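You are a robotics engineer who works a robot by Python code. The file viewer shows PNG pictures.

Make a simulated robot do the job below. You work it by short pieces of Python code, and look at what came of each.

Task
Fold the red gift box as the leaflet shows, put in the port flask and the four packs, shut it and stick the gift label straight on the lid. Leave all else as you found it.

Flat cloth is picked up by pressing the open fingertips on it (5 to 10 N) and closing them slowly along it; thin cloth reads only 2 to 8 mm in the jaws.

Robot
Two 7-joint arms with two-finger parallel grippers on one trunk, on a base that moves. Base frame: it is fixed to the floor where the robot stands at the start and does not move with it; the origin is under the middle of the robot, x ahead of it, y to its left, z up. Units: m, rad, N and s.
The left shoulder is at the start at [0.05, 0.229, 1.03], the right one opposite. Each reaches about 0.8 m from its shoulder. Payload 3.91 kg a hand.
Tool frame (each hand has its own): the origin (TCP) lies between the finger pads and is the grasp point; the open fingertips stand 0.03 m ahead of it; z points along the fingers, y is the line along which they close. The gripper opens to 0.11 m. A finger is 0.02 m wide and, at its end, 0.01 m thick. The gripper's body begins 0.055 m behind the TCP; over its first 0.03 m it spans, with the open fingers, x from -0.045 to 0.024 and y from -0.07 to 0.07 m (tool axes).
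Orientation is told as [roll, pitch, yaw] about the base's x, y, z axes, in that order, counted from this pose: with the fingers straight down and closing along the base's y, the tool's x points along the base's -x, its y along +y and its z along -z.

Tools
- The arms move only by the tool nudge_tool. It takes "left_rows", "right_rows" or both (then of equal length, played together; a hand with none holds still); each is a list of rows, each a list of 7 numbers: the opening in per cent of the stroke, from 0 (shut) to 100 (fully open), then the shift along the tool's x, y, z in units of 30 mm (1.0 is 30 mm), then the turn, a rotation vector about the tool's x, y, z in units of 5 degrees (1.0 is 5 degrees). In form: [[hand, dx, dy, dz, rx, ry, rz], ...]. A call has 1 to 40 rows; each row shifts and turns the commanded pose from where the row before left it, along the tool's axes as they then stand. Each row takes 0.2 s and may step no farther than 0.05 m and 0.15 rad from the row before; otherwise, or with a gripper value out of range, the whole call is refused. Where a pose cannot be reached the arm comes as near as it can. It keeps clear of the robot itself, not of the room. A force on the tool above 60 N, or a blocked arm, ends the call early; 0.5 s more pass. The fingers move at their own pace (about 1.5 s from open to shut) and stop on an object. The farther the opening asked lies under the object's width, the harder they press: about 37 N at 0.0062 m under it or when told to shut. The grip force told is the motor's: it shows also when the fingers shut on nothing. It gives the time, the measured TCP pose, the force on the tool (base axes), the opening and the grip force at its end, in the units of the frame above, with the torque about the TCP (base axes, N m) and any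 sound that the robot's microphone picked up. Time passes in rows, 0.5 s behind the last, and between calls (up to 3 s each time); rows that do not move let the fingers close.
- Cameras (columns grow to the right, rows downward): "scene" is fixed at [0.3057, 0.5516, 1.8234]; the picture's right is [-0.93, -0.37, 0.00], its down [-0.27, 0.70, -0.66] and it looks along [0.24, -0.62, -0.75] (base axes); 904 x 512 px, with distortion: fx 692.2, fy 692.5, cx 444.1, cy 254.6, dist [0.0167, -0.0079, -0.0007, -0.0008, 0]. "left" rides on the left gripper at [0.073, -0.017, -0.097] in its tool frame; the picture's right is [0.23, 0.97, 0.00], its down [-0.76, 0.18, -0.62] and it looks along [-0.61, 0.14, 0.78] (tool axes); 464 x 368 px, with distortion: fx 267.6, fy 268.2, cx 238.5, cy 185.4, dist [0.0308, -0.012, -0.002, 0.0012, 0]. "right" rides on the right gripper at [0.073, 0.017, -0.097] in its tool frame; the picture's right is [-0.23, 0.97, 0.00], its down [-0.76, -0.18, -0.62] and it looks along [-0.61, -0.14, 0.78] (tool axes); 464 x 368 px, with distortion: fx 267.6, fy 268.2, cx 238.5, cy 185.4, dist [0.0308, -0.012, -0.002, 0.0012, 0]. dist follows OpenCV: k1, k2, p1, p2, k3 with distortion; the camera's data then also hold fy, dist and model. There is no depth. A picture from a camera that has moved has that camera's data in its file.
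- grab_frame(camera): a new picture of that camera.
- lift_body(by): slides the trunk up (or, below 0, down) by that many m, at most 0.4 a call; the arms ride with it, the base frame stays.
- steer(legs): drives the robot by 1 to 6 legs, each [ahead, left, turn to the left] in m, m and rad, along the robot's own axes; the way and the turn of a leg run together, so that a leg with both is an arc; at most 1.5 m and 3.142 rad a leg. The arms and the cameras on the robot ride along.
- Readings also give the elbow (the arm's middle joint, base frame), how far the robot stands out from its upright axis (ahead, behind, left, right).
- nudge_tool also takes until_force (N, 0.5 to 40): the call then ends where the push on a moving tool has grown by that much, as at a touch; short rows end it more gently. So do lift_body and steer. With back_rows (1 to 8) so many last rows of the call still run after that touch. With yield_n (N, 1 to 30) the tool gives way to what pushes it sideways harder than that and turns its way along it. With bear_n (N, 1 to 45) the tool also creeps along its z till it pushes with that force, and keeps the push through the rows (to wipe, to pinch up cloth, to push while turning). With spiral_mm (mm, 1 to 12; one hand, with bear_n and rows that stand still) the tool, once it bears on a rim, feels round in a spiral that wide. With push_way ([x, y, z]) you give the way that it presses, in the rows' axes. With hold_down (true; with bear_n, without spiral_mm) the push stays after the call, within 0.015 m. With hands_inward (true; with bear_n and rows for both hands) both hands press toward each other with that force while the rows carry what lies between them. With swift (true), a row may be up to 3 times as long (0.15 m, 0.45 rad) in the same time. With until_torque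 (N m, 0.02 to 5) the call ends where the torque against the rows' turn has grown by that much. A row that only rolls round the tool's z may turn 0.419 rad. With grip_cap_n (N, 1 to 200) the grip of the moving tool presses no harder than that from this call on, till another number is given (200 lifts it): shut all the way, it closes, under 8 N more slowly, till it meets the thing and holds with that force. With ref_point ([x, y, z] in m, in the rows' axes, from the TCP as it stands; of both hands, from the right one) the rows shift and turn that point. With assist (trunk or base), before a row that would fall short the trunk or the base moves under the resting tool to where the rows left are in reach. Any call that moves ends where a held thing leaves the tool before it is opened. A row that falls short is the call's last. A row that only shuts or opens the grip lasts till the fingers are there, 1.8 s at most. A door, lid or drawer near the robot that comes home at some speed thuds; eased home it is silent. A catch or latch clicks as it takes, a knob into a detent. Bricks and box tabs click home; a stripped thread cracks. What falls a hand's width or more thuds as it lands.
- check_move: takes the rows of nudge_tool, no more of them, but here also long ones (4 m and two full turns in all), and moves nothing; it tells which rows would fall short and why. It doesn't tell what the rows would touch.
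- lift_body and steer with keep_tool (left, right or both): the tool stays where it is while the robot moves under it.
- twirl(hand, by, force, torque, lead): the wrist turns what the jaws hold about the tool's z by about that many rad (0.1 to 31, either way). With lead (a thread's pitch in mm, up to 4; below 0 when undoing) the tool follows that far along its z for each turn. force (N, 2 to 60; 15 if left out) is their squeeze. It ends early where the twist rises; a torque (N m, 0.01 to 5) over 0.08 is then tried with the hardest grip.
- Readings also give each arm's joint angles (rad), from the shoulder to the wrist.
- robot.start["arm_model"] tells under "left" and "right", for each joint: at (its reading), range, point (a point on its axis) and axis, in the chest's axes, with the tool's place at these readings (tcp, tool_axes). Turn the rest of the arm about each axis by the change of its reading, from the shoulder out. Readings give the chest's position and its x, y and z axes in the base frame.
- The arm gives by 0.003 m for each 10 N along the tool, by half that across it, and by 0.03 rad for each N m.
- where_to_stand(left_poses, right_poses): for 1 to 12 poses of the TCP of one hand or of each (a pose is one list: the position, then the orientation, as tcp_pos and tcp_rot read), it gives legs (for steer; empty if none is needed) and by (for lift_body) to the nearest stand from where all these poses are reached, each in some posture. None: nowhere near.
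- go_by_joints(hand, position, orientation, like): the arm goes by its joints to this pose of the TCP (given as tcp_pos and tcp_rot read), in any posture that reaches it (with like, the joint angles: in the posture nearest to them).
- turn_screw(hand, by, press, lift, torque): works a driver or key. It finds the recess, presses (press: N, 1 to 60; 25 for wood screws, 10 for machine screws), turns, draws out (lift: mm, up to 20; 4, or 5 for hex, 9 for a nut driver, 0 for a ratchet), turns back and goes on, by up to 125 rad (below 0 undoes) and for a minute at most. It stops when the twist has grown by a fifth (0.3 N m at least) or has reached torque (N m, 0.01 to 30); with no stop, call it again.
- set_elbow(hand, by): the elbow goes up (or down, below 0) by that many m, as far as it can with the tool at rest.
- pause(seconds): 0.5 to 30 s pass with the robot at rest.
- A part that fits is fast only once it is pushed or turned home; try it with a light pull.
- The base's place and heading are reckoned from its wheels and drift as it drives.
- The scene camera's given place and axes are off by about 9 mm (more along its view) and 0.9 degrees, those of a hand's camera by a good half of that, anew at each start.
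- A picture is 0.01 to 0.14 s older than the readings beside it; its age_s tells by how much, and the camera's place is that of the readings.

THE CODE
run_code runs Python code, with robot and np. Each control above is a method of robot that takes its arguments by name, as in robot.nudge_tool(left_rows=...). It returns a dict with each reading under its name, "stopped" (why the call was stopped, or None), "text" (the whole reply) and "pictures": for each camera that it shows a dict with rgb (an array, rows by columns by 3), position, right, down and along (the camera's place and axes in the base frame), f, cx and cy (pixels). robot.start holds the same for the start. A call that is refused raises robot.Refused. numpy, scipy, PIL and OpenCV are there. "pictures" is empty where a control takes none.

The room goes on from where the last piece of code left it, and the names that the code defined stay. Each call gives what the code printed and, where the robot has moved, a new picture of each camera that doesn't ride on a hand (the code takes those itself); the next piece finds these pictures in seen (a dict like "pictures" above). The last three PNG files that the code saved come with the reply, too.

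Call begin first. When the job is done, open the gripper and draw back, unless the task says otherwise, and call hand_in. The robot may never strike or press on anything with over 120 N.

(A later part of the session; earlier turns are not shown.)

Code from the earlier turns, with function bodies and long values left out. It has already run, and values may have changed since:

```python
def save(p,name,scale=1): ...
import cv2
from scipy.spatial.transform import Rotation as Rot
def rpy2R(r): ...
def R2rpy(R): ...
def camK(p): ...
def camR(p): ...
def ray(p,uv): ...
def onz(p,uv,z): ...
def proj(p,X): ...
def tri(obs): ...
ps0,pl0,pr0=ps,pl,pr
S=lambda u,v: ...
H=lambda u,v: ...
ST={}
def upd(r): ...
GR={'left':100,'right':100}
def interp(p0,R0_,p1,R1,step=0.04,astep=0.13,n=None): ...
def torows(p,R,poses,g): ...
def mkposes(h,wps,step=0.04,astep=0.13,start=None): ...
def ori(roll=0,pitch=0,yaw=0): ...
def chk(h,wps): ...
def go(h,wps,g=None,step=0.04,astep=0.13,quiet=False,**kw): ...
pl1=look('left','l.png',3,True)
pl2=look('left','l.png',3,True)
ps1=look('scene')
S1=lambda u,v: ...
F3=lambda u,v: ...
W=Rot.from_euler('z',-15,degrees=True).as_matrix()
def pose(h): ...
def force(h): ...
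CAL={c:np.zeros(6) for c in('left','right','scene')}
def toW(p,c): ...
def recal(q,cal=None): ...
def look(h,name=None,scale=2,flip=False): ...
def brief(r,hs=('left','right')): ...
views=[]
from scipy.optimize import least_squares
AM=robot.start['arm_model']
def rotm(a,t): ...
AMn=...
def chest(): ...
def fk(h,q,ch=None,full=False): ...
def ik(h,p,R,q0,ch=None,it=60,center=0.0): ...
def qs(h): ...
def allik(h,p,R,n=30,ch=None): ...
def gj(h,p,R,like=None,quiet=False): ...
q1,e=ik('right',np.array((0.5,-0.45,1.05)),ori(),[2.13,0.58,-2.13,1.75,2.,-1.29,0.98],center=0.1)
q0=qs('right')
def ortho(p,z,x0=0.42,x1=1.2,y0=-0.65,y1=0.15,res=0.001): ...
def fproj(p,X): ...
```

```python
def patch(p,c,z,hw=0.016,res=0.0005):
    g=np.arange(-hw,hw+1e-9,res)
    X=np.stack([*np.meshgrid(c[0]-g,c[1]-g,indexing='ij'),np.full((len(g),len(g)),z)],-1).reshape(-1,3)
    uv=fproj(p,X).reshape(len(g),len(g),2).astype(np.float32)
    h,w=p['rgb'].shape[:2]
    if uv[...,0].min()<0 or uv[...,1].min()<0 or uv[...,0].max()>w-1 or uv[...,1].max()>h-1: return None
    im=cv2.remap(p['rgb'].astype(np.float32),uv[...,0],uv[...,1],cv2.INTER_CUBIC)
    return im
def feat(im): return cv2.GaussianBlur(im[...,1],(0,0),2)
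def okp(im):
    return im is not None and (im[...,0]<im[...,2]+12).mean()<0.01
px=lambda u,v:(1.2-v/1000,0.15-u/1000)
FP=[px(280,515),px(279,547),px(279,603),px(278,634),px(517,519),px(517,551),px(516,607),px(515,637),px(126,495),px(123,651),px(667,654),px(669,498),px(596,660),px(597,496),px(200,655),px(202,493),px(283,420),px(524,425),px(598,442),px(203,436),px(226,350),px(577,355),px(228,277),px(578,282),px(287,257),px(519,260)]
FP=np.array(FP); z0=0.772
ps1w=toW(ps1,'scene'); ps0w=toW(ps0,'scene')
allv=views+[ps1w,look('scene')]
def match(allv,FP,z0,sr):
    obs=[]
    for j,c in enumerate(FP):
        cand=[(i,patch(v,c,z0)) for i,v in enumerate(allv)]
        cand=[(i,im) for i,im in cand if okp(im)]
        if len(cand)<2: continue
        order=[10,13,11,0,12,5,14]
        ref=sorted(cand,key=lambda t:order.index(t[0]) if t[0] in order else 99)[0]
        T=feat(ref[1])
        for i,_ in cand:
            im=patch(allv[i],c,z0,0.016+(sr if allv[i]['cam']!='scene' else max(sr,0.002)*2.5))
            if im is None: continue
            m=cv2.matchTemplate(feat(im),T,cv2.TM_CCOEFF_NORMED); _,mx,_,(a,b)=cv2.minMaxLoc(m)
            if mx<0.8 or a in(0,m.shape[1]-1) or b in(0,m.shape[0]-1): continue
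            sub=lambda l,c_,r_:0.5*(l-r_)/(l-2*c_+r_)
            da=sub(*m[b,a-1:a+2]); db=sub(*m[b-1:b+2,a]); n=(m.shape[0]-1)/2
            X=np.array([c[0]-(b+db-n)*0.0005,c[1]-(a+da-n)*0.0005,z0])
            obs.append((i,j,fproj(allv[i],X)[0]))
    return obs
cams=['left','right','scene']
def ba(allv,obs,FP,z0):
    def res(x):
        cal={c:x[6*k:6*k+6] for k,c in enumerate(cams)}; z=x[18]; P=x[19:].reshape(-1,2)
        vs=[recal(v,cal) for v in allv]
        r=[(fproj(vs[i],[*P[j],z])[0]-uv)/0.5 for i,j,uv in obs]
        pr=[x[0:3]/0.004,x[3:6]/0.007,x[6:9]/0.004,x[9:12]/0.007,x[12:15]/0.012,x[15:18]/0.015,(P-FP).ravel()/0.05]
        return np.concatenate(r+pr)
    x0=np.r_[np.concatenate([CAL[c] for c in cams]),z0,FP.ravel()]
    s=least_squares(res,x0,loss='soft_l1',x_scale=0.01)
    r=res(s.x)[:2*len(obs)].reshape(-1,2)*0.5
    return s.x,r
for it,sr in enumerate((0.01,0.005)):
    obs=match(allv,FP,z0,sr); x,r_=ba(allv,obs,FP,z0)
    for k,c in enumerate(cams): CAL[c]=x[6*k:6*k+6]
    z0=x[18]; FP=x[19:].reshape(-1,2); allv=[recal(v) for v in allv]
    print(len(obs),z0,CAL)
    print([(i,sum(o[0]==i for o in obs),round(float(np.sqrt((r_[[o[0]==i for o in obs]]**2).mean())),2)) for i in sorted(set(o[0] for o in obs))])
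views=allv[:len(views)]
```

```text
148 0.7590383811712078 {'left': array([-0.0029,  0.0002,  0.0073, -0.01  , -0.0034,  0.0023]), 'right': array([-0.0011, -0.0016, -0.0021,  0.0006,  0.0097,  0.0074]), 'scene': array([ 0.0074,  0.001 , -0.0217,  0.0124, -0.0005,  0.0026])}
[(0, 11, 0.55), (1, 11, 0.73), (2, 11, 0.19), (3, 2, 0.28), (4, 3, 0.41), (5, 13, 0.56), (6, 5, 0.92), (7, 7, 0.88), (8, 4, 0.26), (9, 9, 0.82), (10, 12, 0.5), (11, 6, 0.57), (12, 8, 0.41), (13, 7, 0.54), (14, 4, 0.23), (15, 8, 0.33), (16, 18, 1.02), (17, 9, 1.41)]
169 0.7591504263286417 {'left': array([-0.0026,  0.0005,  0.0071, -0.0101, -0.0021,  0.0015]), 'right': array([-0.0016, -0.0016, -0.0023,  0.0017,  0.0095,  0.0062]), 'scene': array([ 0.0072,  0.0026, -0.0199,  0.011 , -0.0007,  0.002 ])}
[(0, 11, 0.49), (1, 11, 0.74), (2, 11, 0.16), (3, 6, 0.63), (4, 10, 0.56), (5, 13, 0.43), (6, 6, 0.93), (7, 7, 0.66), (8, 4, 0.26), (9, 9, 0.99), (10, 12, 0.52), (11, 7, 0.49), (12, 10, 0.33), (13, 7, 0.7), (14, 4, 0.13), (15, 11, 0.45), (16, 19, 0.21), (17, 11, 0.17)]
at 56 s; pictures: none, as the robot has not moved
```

```python
def grip(h,g,**kw):
    GR[h]=g; r=upd(robot.nudge_tool(**{h+'_rows':[[g,0,0,0,0,0,0]]},**kw)); return r
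def touch(h,d,f=3,step=0.002,quiet=False):
    p,R=pose(h); return go(h,[(p+np.array(d),None)],step=step,until_force=f,quiet=quiet)
grip('right',0)
go('right',[((0.62,-0.52,0.86),ori()),((0.62,-0.565,0.815),ori())])
touch('right',(0,0,-0.04)); r=upd(robot.pause(seconds=0.6)); brief(r,['right'])
go('right',[((0.62,-0.565,0.83),ori()),((0.62,-0.33,0.83),ori()),((0.62,-0.33,0.81),ori())])
touch('right',(0,0,-0.03)); r=upd(robot.pause(seconds=0.6)); brief(r,['right'])
look('right','r.png',2,True)
go('right',[((0.62,-0.33,0.85),ori()),((0.58,-0.45,0.9),ori())])
grip('left',0)
go('left',[((0.60,-0.17,0.86),ori()),((0.60,-0.17,0.81),ori())])
touch('left',(0,0,-0.03)); r=upd(robot.pause(seconds=0.6)); brief(r,['left'])
look('left','l.png',2,True)
go('left',[((0.60,-0.17,0.86),ori()),((0.55,0.0,0.95),ori())])
```

```text
t=59 stop=None
 r p=[ 0.6208 -0.5598  0.8126] z=[-0.  0. -1.] y=[0. 1. 0.] F=[0.1 0.  0.1] T=[-0.   -0.02  0.  ] gap=0.0001 gf=27.6 q=[ 1.9  0.9 -2.2  1.7  1.8 -1.3  0.6]
t=63 stop=stopped in row 14 (right hand): the force on the tool changed by as much as was asked; the commanded pose now lies on the row's line, as far along as the tool got
 r p=[ 0.6202 -0.5621  0.7906] z=[-0.  0. -1.] y=[0. 1. 0.] F=[-0.7 -0.6  1. ] T=[0.   0.02 0.03] gap=0.0001 gf=27.7 q=[ 1.9  0.9 -2.2  1.6  1.7 -1.2  0.6]
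   stopped in row 14 (right hand): the force on the tool changed by as much as was asked; the commanded pose now lies on the row's line, as far along as the tool got
t=63 stop=None
 r p=[ 0.6208 -0.5635  0.7905] z=[-0.  0. -1.] y=[0. 1. 0.] F=[-0.9 -1.   1. ] T=[-0.04 -0.01  0.03] gap=0.0001 gf=27.3 q=[ 1.9  0.9 -2.2  1.6  1.7 -1.2  0.6]
t=65 stop=None
 r p=[ 0.6184 -0.3302  0.8096] z=[-0.   -0.01 -1.  ] y=[ 0.    1.   -0.01] F=[-0.1  0.2  0.2] T=[ 0.02 -0.01  0.02] gap=0.0001 gf=27.3 q=[ 1.8  0.4 -2.   1.6  1.8 -1.2  1.1]
t=68 stop=stopped in row 11 (right hand): the force on the tool changed by as much as was asked; the commanded pose now lies on the row's line, as far along as the tool got
 r p=[ 0.6192 -0.3294  0.7934] z=[-0.   -0.01 -1.  ] y=[ 0.    1.   -0.01] F=[ 0.4 -0.7  0.4] T=[ 0.02 -0.03  0.02] gap=0.0001 gf=27.5 q=[ 1.8  0.4 -2.   1.6  1.8 -1.2  1.1]
   stopped in row 11 (right hand): the force on the tool changed by as much as was asked; the commanded pose now lies on the row's line, as far along as the tool got
t=69 stop=None
 r p=[ 0.6199 -0.3294  0.7935] z=[-0.   -0.01 -1.  ] y=[ 0.    1.   -0.01] F=[0.3 0.6 0.3] T=[ 0.03  0.06 -0.01] gap=0.0001 gf=26.9 q=[ 1.8  0.4 -2.   1.6  1.8 -1.2  1.1]
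t=70 stop=None
 r p=[ 0.5811 -0.4497  0.8974] z=[ 0.    0.01 -1.  ] y=[-0.  1.  0.] F=[ 0.2 -0.6  0.2] T=[ 0.01  0.   -0.01] gap=0.0001 gf=27.6 q=[ 2.1  0.8 -2.   1.9  1.9 -1.4  1. ]
t=74 stop=None
 l p=[ 0.6011 -0.1663  0.8082] z=[-0.  0. -1.] y=[-0.  1.  0.] F=[-0.3  0.2  1. ] T=[ 0.01 -0.01  0.02] gap=0.0 gf=25.5 q=[ 1.8  0.4 -1.9  1.7 -1.4  1.3 -2. ]
t=77 stop=stopped in row 11 (left hand): the force on the tool changed by as much as was asked; the commanded pose now lies on the row's line, as far along as the tool got
 l p=[ 0.6    -0.1688  0.7925] z=[-0.  0. -1.] y=[-0.  1.  0.] F=[0.  0.7 0.2] T=[ 0.02  0.01 -0.03] gap=0.0 gf=25.1 q=[ 1.7  0.4 -2.   1.7 -1.4  1.2 -2. ]
   stopped in row 11 (left hand): the force on the tool changed by as much as was asked; the commanded pose now lies on the row's line, as far along as the tool got
t=77 stop=None
 l p=[ 0.6    -0.1688  0.7925] z=[-0.  0. -1.] y=[-0.  1.  0.] F=[-0.5 -0.1 -0.2] T=[-0.01  0.02 -0.01] gap=0.0 gf=25.7 q=[ 1.7  0.4 -2.   1.7 -1.4  1.2 -2. ]
t=79 stop=None
 l p=[0.5513 0.0014 0.9481] z=[ 0.   -0.01 -1.  ] y=[ 0.01  1.   -0.  ] F=[ 0.5 -0.1  0.4] T=[-0.04  0.02  0.03] gap=0.0 gf=25.9 q=[ 2.1  1.  -1.9  1.9 -1.3  1.6 -2.2]
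at 79 s; pictures: scene, r.png, l.png
```

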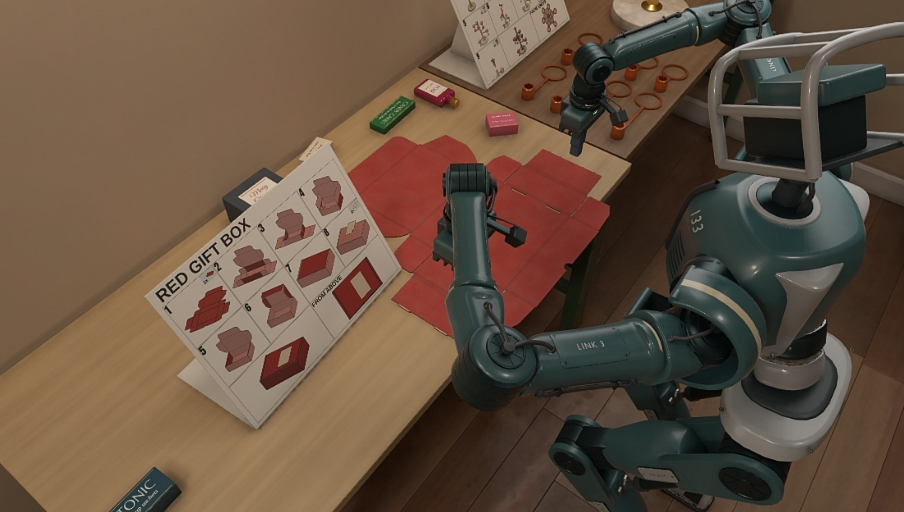

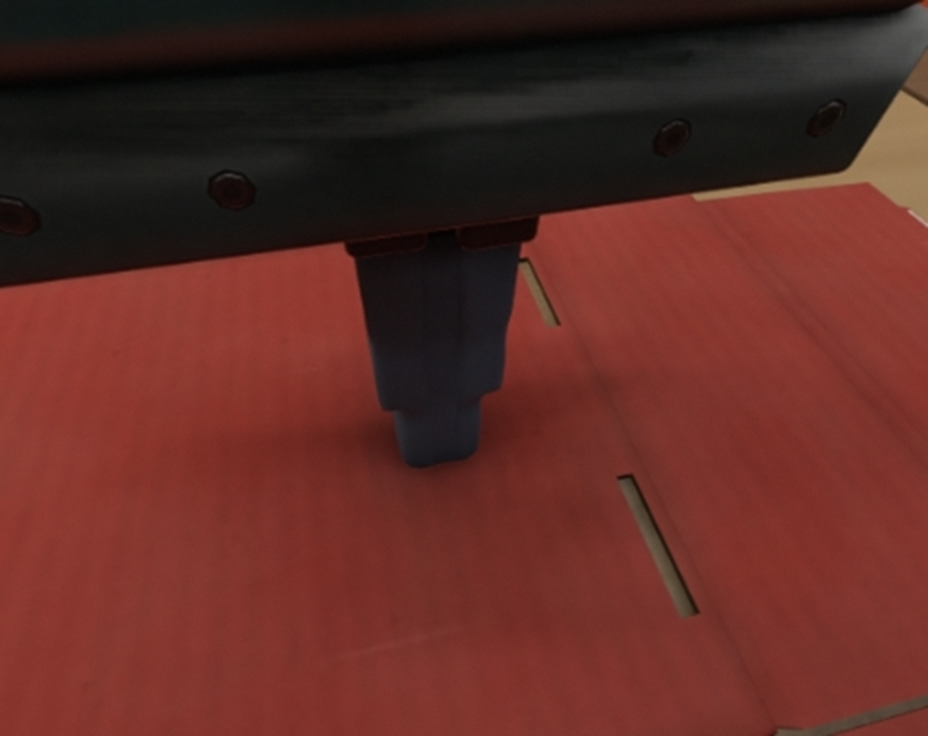

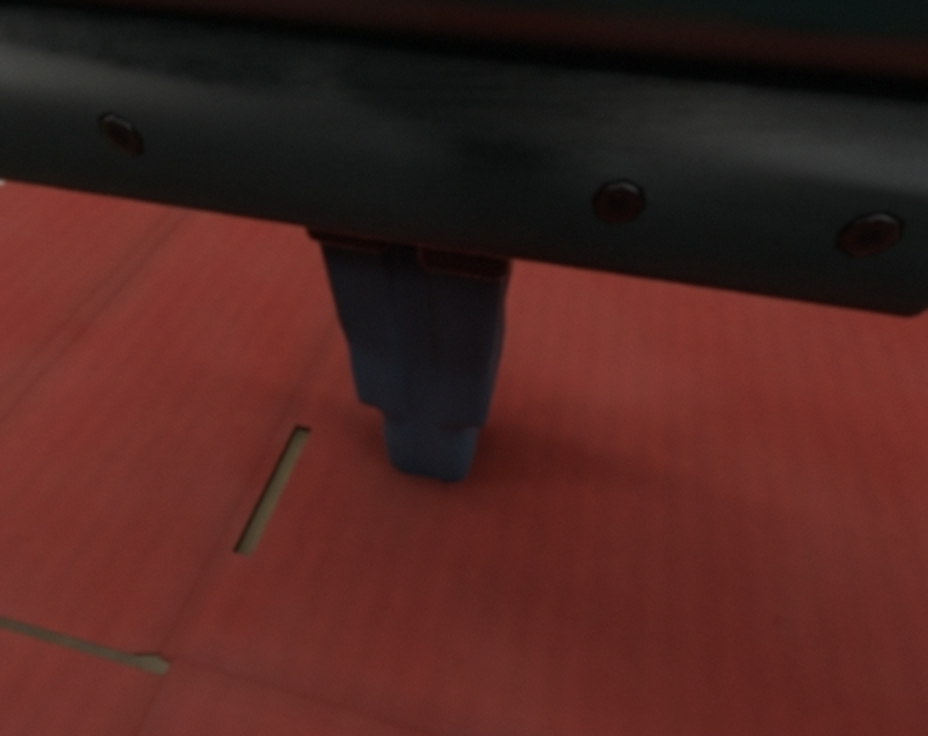

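```python
ZT=0.760; ZB=0.762
def ba(allv,obs,FP,z0):
    def res(x):
        cal={c:x[6*k:6*k+6] for k,c in enumerate(cams)}; z=x[18]; P=x[19:].reshape(-1,2)
        vs=[recal(v,cal) for v in allv]
        r=[(fproj(vs[i],[*P[j],z])[0]-uv)/0.5 for i,j,uv in obs]
        pr=[x[0:3]/0.003,x[3:6]/0.006,x[6:9]/0.003,x[9:12]/0.006,x[12:15]/0.012,x[15:18]/0.015,(P-FP).ravel()/0.05,[(z-ZB)/0.00005]]
        return np.concatenate(r+pr)
    x0=np.r_[np.concatenate([CAL[c] for c in cams]),ZB,FP.ravel()]
    s=least_squares(res,x0,loss='soft_l1',x_scale=0.01)
    return s.x,res(s.x)[:2*len(obs)].reshape(-1,2)*0.5
x,r_=ba(allv,obs,FP,z0)
for k,c in enumerate(cams): CAL[c]=x[6*k:6*k+6]
z0=x[18]; FP=x[19:].reshape(-1,2); allv=[recal(v) for v in allv]; views=allv[:16]
print(z0,CAL,np.sqrt((r_**2).mean()))
def mosaic(vs,z,**kw):
    ims=np.array([ortho(v,z,**kw) for v in vs]).astype(float)
    ok=(ims[...,0]>ims[...,2]+25)
    ims[~ok]=np.nan
    return np.nan_to_num(np.nanmedian(ims,0)).astype(np.uint8)
def grid(im,x1,y1,res,step=0.05):
    im=im.copy()
    for x in np.arange(np.floor(x1/step)*step,x1-im.shape[0]*res,-step):
        v=int(round((x1-x)/res)); im[v:v+1,::6]=255; cv2.putText(im,'%.2f'%x,(2,v-2),0,0.45,(255,255,0),1)
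    for y in np.arange(np.floor(y1/step)*step,y1-im.shape[1]*res,-step):
        u=int(round((y1-y)/res)); im[::6,u:u+1]=255; cv2.putText(im,'%.2f'%y,(u+2,12),0,0.45,(255,255,0),1)
    return im
import warnings; warnings.simplefilter('ignore')
m=mosaic([views[i] for i in (0,3,4,10,11,12,13,14,15,6,8,5)],ZB,x0=0.44,x1=1.06,y0=-0.62,y1=0.08,res=0.0005)
save(grid(m,1.06,0.08,0.0005),'m.png')
save(grid(ortho(allv[16],ZT,x0=0.4,x1=1.25,y0=-0.7,y1=0.7),1.25,0.7,0.001,0.1),'m2.png')
```

```text
0.7619909259803269 {'left': array([-0.0021,  0.0023,  0.0055, -0.0098, -0.0012,  0.0021]), 'right': array([-0.0015,  0.0008, -0.0038,  0.0005,  0.0086,  0.0055]), 'scene': array([ 0.0051,  0.0021, -0.0183,  0.01  , -0.0019,  0.0022])} 0.5403373233749958
at 79 s; pictures: m.png, m2.png
```

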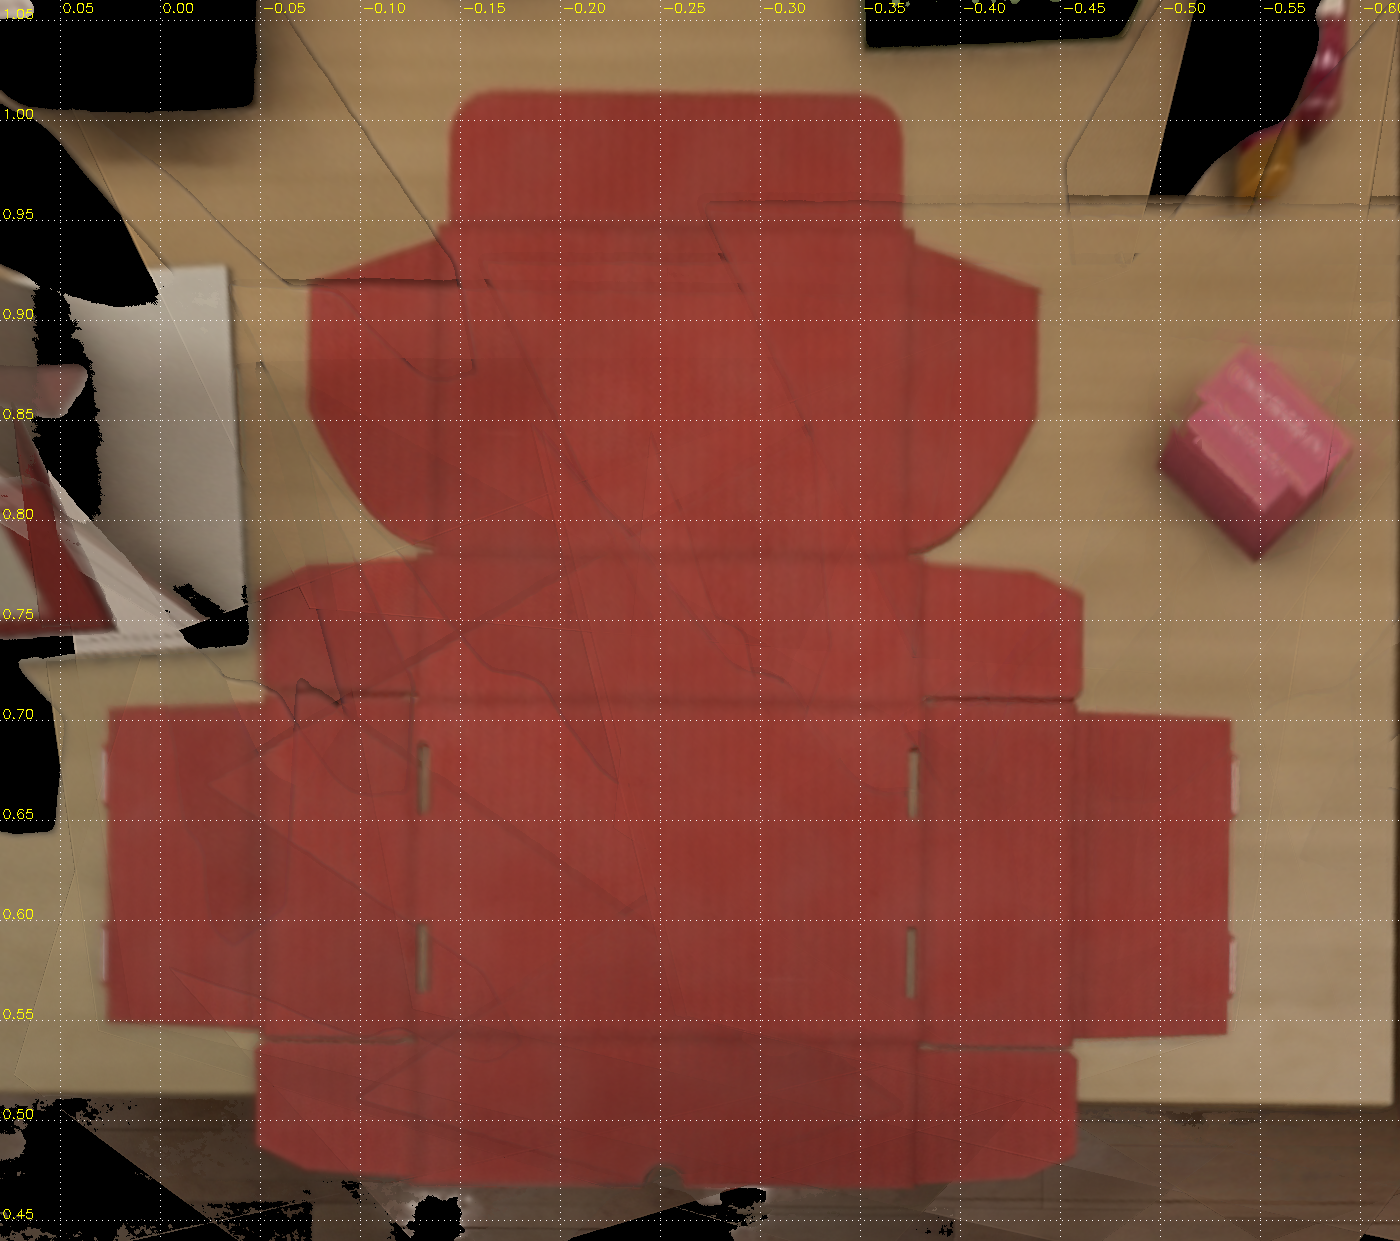

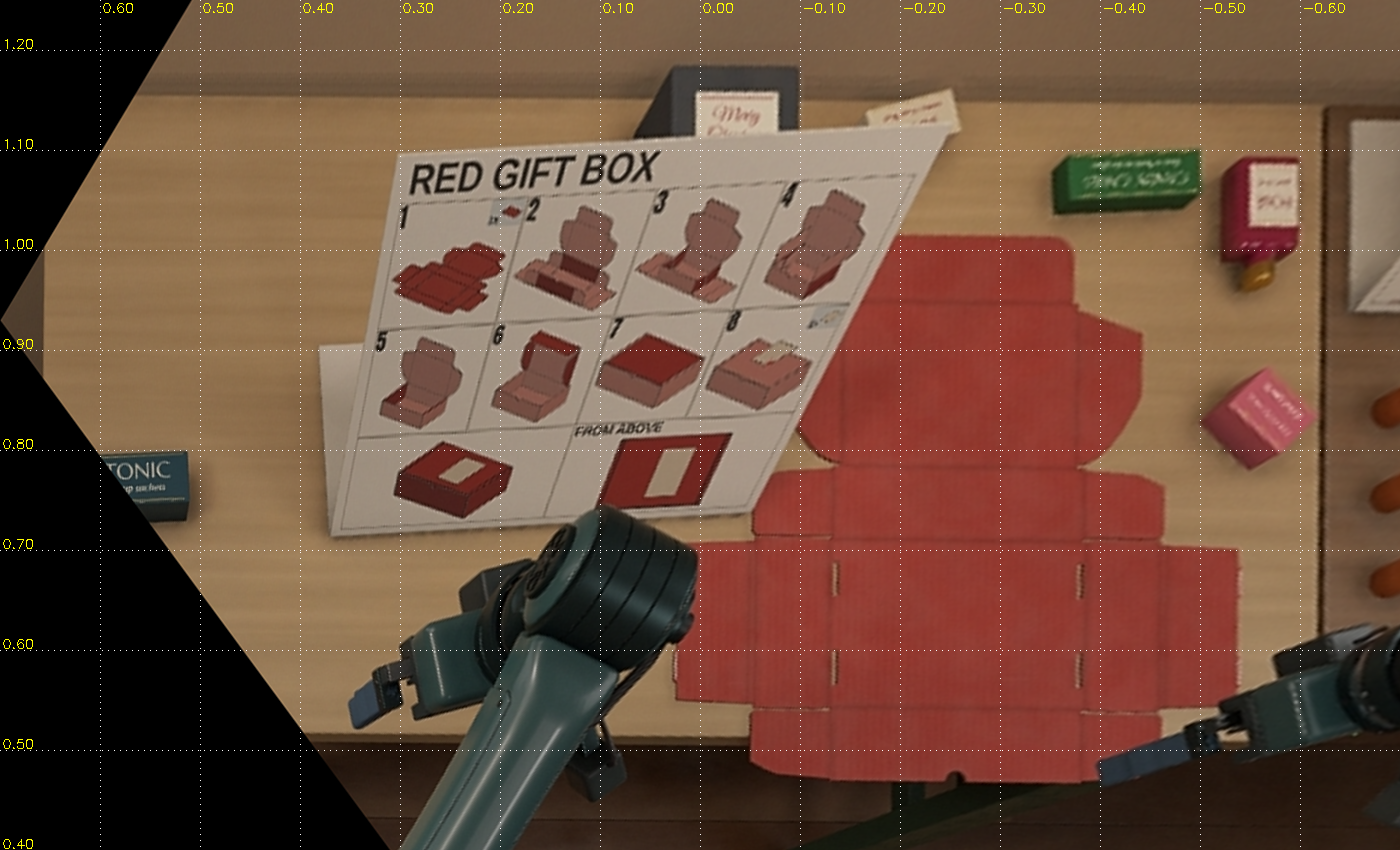

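```python
A_,B_,H_=0.0845,0.1265,0.074
def mir(P): return [(x,-y) for x,y in P]
PAN={}
# name:(parent, hinge point, hinge axis (positive = fold up), polygon)
PAN['base']=(None,None,None,[(-A_,-B_),(A_,-B_),(A_,B_),(-A_,B_)])
PAN['front']=('base',(-A_,0),(0,1),[(-A_,-0.125),(-A_,0.125),(-A_-0.073,0.125),(-A_-0.073,-0.125)])
PAN['back']=('base',(A_,0),(0,-1),[(A_,-0.125),(A_+H_,-0.125),(A_+H_,0.125),(A_,0.125)])
XL=A_+H_; XT=XL+0.164
PAN['lid']=('back',(XL,0),(0,-1),[(XL,-0.1185),(XT,-0.1185),(XT,0.1185),(XL,0.1185)])
PAN['tuck']=('lid',(XT,0),(0,-1),[(XT,-0.113),(XT+0.05,-0.113),(XT+0.063,-0.107),(XT+0.067,-0.095),(XT+0.067,0.095),(XT+0.063,0.107),(XT+0.05,0.113),(XT,0.113)])
for s,n in((1,'L'),(-1,'R')):
    f=(lambda P:P) if s>0 else mir
    PAN['eF'+n]=('front',(0,s*0.125),(s,0),f([(-A_-0.003,0.125),(-A_-0.003,0.205),(-A_-0.055,0.205),(-A_-0.066,0.18),(-A_-0.069,0.125)]))
    PAN['eB'+n]=('back',(0,s*0.125),(s,0),f([(A_+0.003,0.125),(A_+0.003,0.205),(A_+0.055,0.205),(A_+0.066,0.18),(A_+0.069,0.125)]))
    PAN['out'+n]=('base',(0,s*B_),(s,0),f([(-0.083,B_),(0.083,B_),(0.083,B_+0.0745),(-0.083,B_+0.0745)]))
    PAN['sp'+n]=('out'+n,(0,s*(B_+0.0745)),(s,0),f([(-0.082,B_+0.0745),(0.082,B_+0.0745),(0.082,B_+0.0805),(-0.082,B_+0.0805)]))
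    PAN['in'+n]=('sp'+n,(0,s*(B_+0.0805)),(s,0),f([(-0.081,B_+0.0805),(0.081,B_+0.0805),(0.0785,B_+0.154),(-0.0785,B_+0.154)]))
    PAN['d'+n]=('lid',(0,s*0.1185),(s,0),f([(XL+0.002,0.1185),(XL+0.012,0.14),(XL+0.035,0.162),(XL+0.07,0.182),(XL+0.134,0.182),(XL+0.157,0.1185)]))
BOX=dict(x=0.6245,y=-0.2535,z=0.761,yaw=-0.5,pitch=0,roll=0,**{k:0. for k in PAN if k!='base'})
def frames(B):
    T={'base':(Rot.from_euler('xyz',[B['roll'],B['pitch'],B['yaw']],degrees=True).as_matrix(),np.array([B['x'],B['y'],B['z']]))}
    for k,(par,hp,ax,_) in PAN.items():
        if par is None: continue
        R,t=T[par]; Q=rotm(np.array([*ax,0.]),np.radians(B[k])); h=np.array([*hp,0.])
        T[k]=(R@Q,t+R@(h-Q@h))
    return T
def polys(B):
    T=frames(B); return {k:np.c_[np.array(v[3]),np.zeros(len(v[3]))]@T[k][0].T+T[k][1] for k,v in PAN.items()}
def bp(k,x,y,z=0,B=None):
    R,t=frames(B or BOX)[k]; return t+R@np.array([x,y,z])
def overlay(p,B=None,scale=3,crop=None,flip=None,only=None,extra=(),gain=1.3):
    B=B or BOX; im=np.clip(p['rgb'].astype(float)*gain,0,255).astype(np.uint8)
    im=cv2.resize(im,None,fx=scale,fy=scale,interpolation=cv2.INTER_CUBIC)
    L=[P for k,P in polys(B).items() if only is None or k in only]+list(extra)
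    for P in L:
        for a,b in zip(P,np.roll(P,-1,0)):
            n=max(2,int(np.linalg.norm(b-a)/0.004)); uv=fproj(p,np.linspace(a,b,n))
            for u in uv:
                if u[0]>-500: cv2.circle(im,(int(round((u[0]+.5)*scale-.5)),int(round((u[1]+.5)*scale-.5))),1,(0,255,255),-1)
    if crop: im=im[crop[1]*scale:crop[3]*scale,crop[0]*scale:crop[2]*scale]
    if flip is None: flip=p['cam']!='scene'
    return np.ascontiguousarray(im[::-1,::-1]) if flip else im
SC=(330,60,650,380)
save(overlay(allv[16],crop=SC,scale=4),'a.png'); save(overlay(views[11]),'b.png'); save(overlay(views[13]),'c.png')
```

```text
at 79 s; pictures: a.png, b.png, c.png
```

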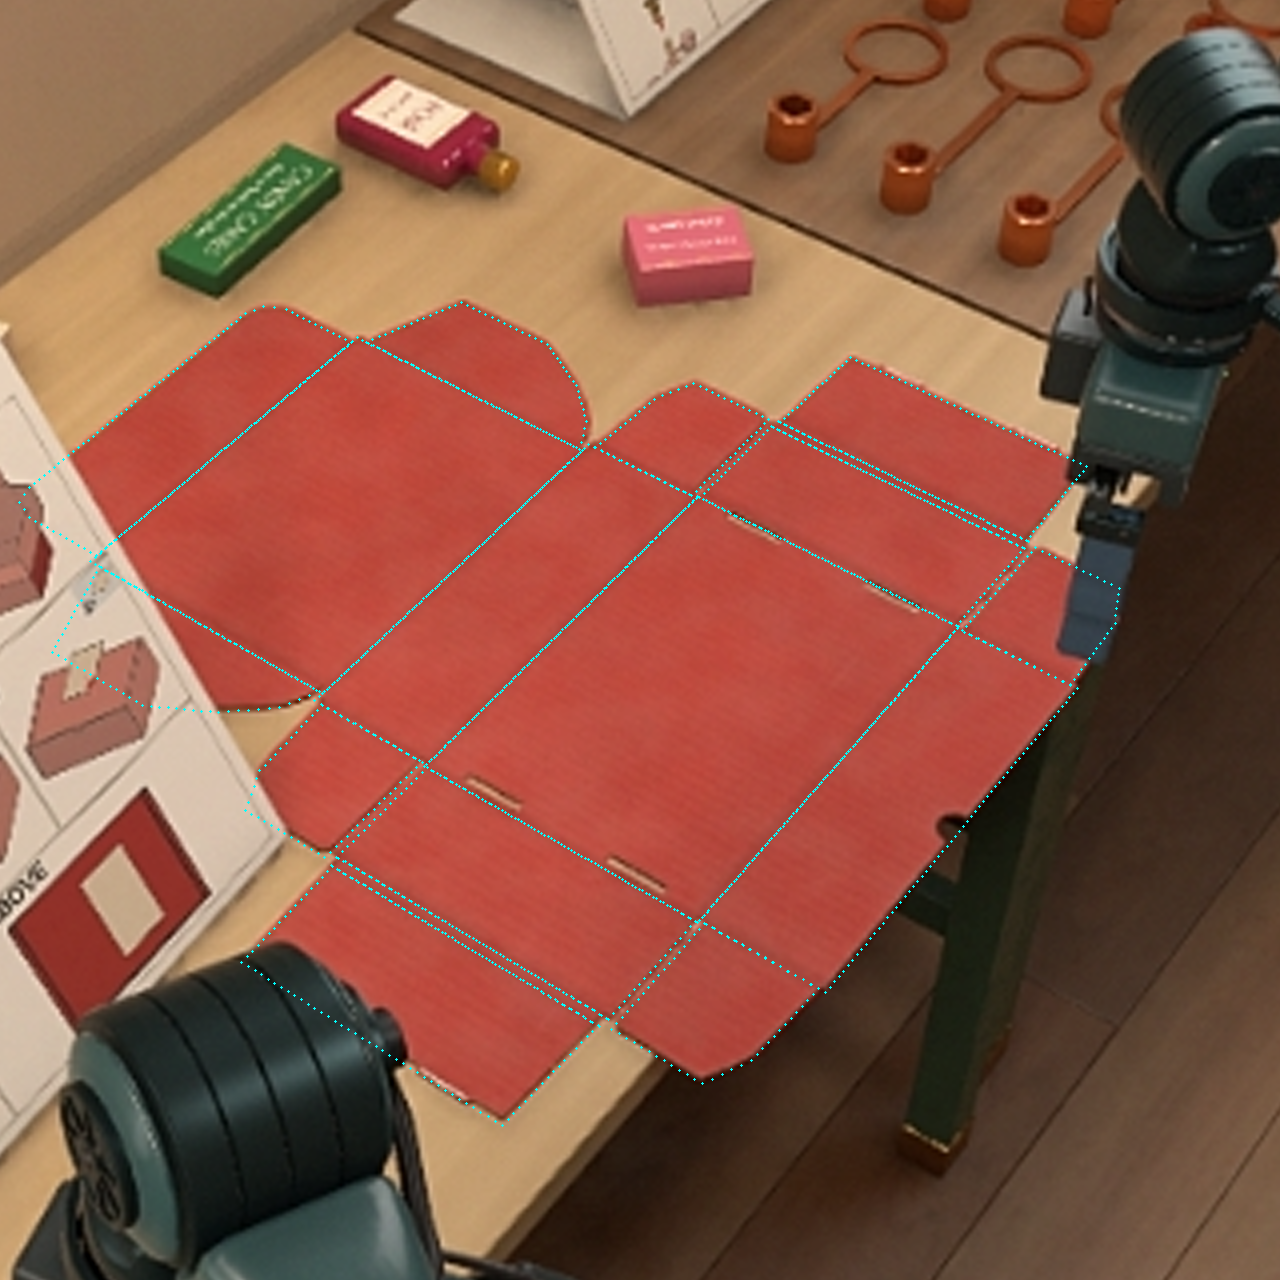

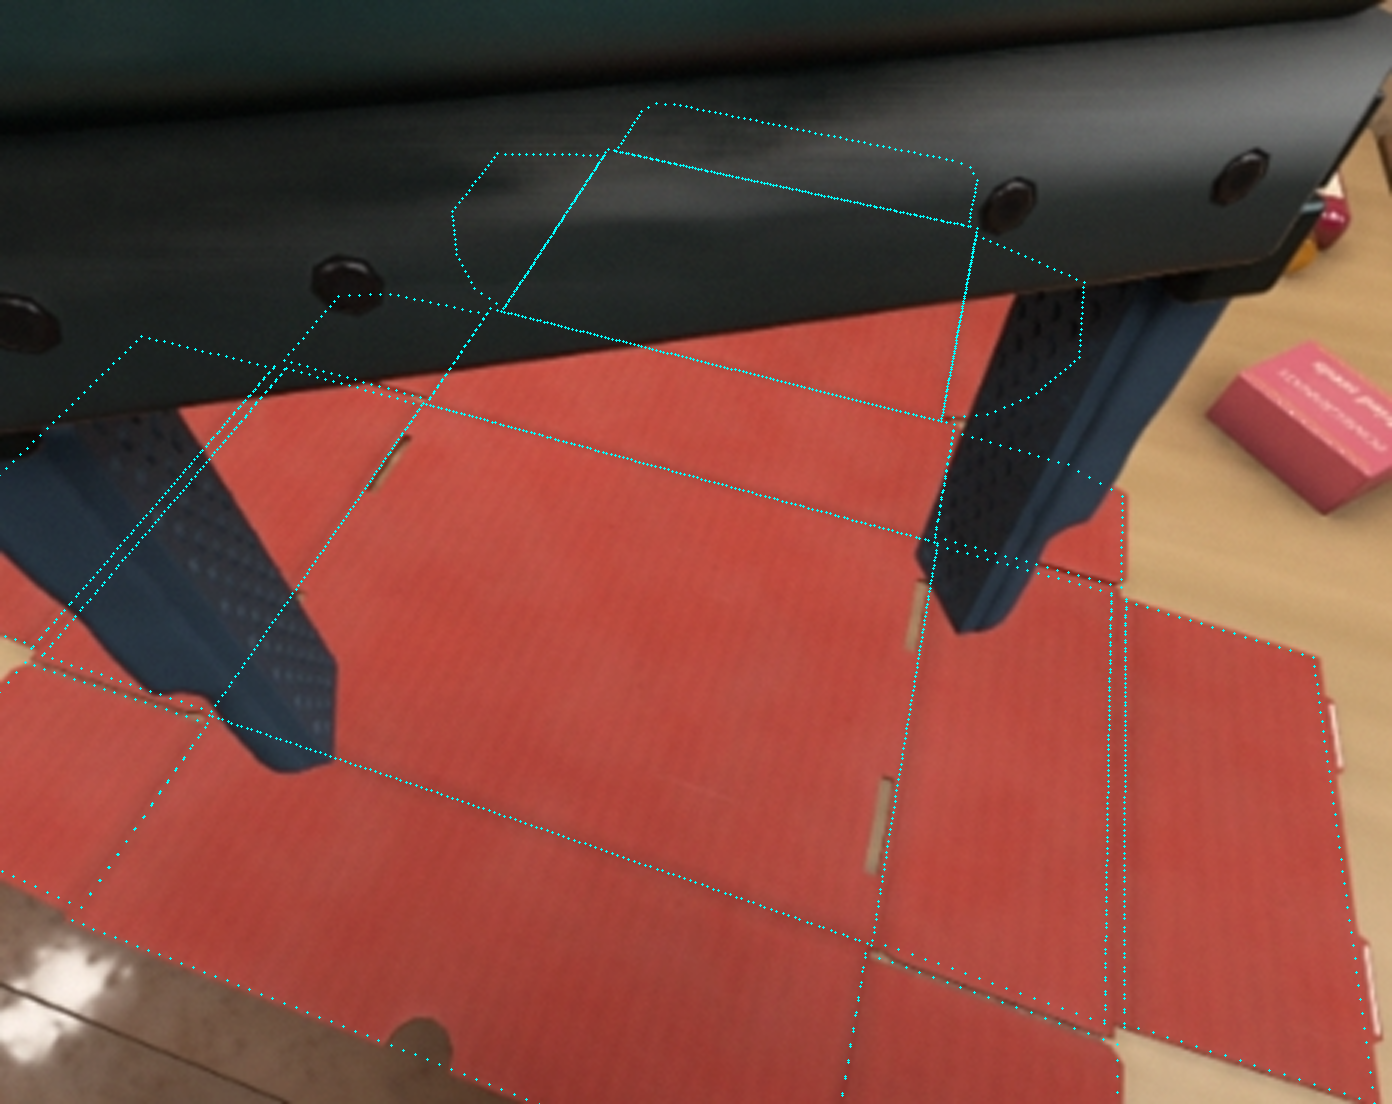

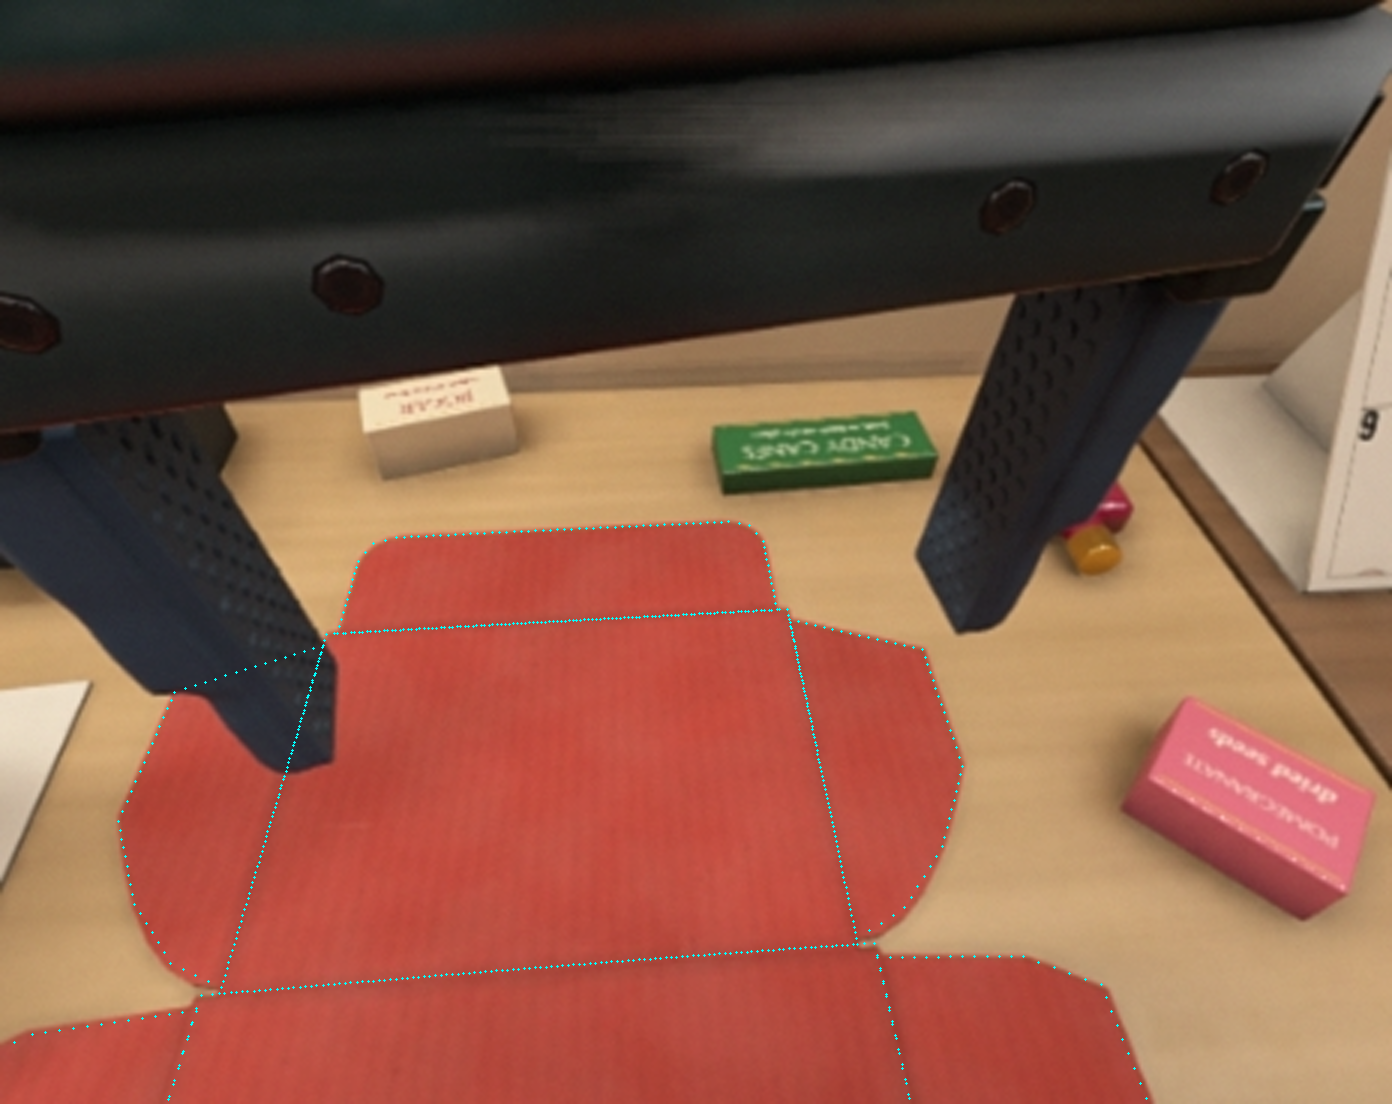

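```python
def boxpts(lo,hi,d=0.006):
    g=[np.linspace(a,b,max(2,int(np.ceil((b-a)/d))+1)) for a,b in zip(lo,hi)]
    X=np.stack(np.meshgrid(*g,indexing='ij'),-1).reshape(-1,3)
    on=(np.isclose(X,lo)|np.isclose(X,hi)).any(1); return X[on]
def handparts(h,gap):
    s=-1 if h=='left' else 1; g=gap/2; P={}
    f=np.r_[boxpts((-0.01,g,0.005),(0.01,g+0.01,0.03),0.004),boxpts((-0.01,g,-0.055),(0.01,g+0.015,0.005),0.005)]
    P['f+']=f; P['f-']=f*[1,-1,1]
    yb=max(0.062,g+0.015)
    P['body']=np.r_[boxpts((-0.024,-yb,-0.085),(0.024,yb,-0.055),0.01),boxpts((-0.045,-0.03,-0.125),(0.024,0.03,-0.07),0.01),boxpts((-0.03,-0.05,-0.125),(0.03,0.05,-0.085),0.01)]
    P['cam']=boxpts((0.06,s*0.02-0.022,-0.13),(0.105,s*0.02+0.022,-0.085),0.01)
    return P
def armsph(h,q,ch=None):
    p,R,P,A=fk(h,q,ch,True); S=[]
    for t in np.linspace(0,1,4): S.append((*(p-R[:,2]*(0.135+0.055*t)),0.042+0.01*t))
    for t in np.linspace(0,1,9): S.append((*(P[5]+(P[3]-P[5])*t),0.042+0.018*(t>0.85)))
    for t in np.linspace(0,1,7): S.append((*(P[3]+(P[1]-P[3])*t),0.055))
    return np.array(S)
def dpoly(X,P):
    n=np.cross(P[1]-P[0],P[2]-P[1]); n/=np.linalg.norm(n)
    E=np.roll(P,-1,0)-P; D=X[:,None]-P[None]
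    ins=(np.einsum('ijk,jk->ij',D,np.cross(n,E))>=0).all(1)
    t=np.clip(np.einsum('ijk,jk->ij',D,E)/(E*E).sum(1),0,1)
    de=np.linalg.norm(D-t[...,None]*E,axis=2).min(1)
    return np.where(ins,np.abs(D[:,0]@n),de)
LEAF=np.array([(0.737,-0.045,ZT),(0.715,0.372,ZT),(0.802,0.377,1.04),(0.824,-0.04,1.04)])
def envpolys():
    return {'table':np.array([(0.511,-1.5,ZT),(1.15,-1.5,ZT),(1.15,0.655,ZT),(0.511,0.655,ZT)]),'leaf':LEAF,'leaf2':np.array([LEAF[3],LEAF[2],(0.905,0.382,ZT),(0.927,-0.035,ZT)]),
      'rings':np.array([(0.55,-1.5,0.80),(0.95,-1.5,0.80),(0.95,-0.66,0.80),(0.55,-0.66,0.80)]),'wall':np.array([(1.165,-1,0.7),(1.165,1,0.7),(1.165,1,2),(1.165,-1,2)])}
def clear(h,p,R,q=None,gap=0,B=None,lim=0.012,other=None,ch=None):
    out={}; PP={**(polys(B or BOX) if B!=False else {}),**envpolys()}
    parts={k:X@R.T+p for k,X in handparts(h,gap).items()}
    for k,X in parts.items():
        for n,P in PP.items():
            if dpoly(X.mean(0)[None],P)[0]>0.11: continue
            d=dpoly(X,P).min()
            if d<lim: out[k+':'+n]=round(d*1000)
    if q is not None:
        S=armsph(h,q,ch)
        for n,P in PP.items():
            d=(dpoly(S[:,:3],P)-S[:,3]).min()
            if d<lim+0.01: out['arm:'+n]=round(d*1000)
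    if other is not None:
        ho,po,Ro,qo,go_=other; from scipy.spatial import cKDTree
        Xo=np.concatenate([X@Ro.T+po for X in handparts(ho,go_).values()]); X=np.concatenate(list(parts.values()))
        d=cKDTree(Xo).query(X)[0].min(); So=armsph(ho,qo,ch)
        d=min(d,(np.linalg.norm(X[:,None]-So[None,:,:3],axis=2)-So[:,3]).min())
        if q is not None:
            d=min(d,(np.linalg.norm(Xo[:,None]-S[None,:,:3],axis=2)-S[:,3]).min(),(np.linalg.norm(S[:,None,:3]-So[None,:,:3],axis=2)-S[:,3,None]-So[:,3]).min())
        if d<0.05: out['other']=round(d*1000)
    return out
def oth(h):
    o='left' if h=='right' else 'right'; return (o,*pose(o),qs(o),ST[o+'_finger_gap'])
ps=look('scene')
im=overlay(ps,only=[],scale=3,extra=[LEAF])
for h in('left','right'):
    p,R=pose(h)
    for X in handparts(h,0).values():
        for u in fproj(ps,X@R.T+p): cv2.circle(im,(int(u[0]*3+1),int(u[1]*3+1)),1,(255,255,0),-1)
    for s in armsph(h,qs(h)):
        u=fproj(ps,s[:3])[0]; d=(s[:3]-ps['position'])@ps['along']; cv2.circle(im,(int(u[0]*3+1),int(u[1]*3+1)),int(3*692*s[3]/d),(0,255,0),1)
save(im[0:1350,900:2300],'a.png')
print(tri([(ps,(330,144)),(recal(toW(pl2,'left')),F3(981,523))]),tri([(ps,(145,295)),(recal(toW(pl1,'left')),F3(308,389))]))
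```

```text
(array([ 0.871 , -0.0303,  1.0294]), [array([-0.3,  0.5]), array([-0.9,  0.4])]) (array([0.8558, 0.3819, 1.027 ]), [array([-0.1,  2.3]), array([-2.1,  1.1])])
at 79 s; pictures: a.png
```

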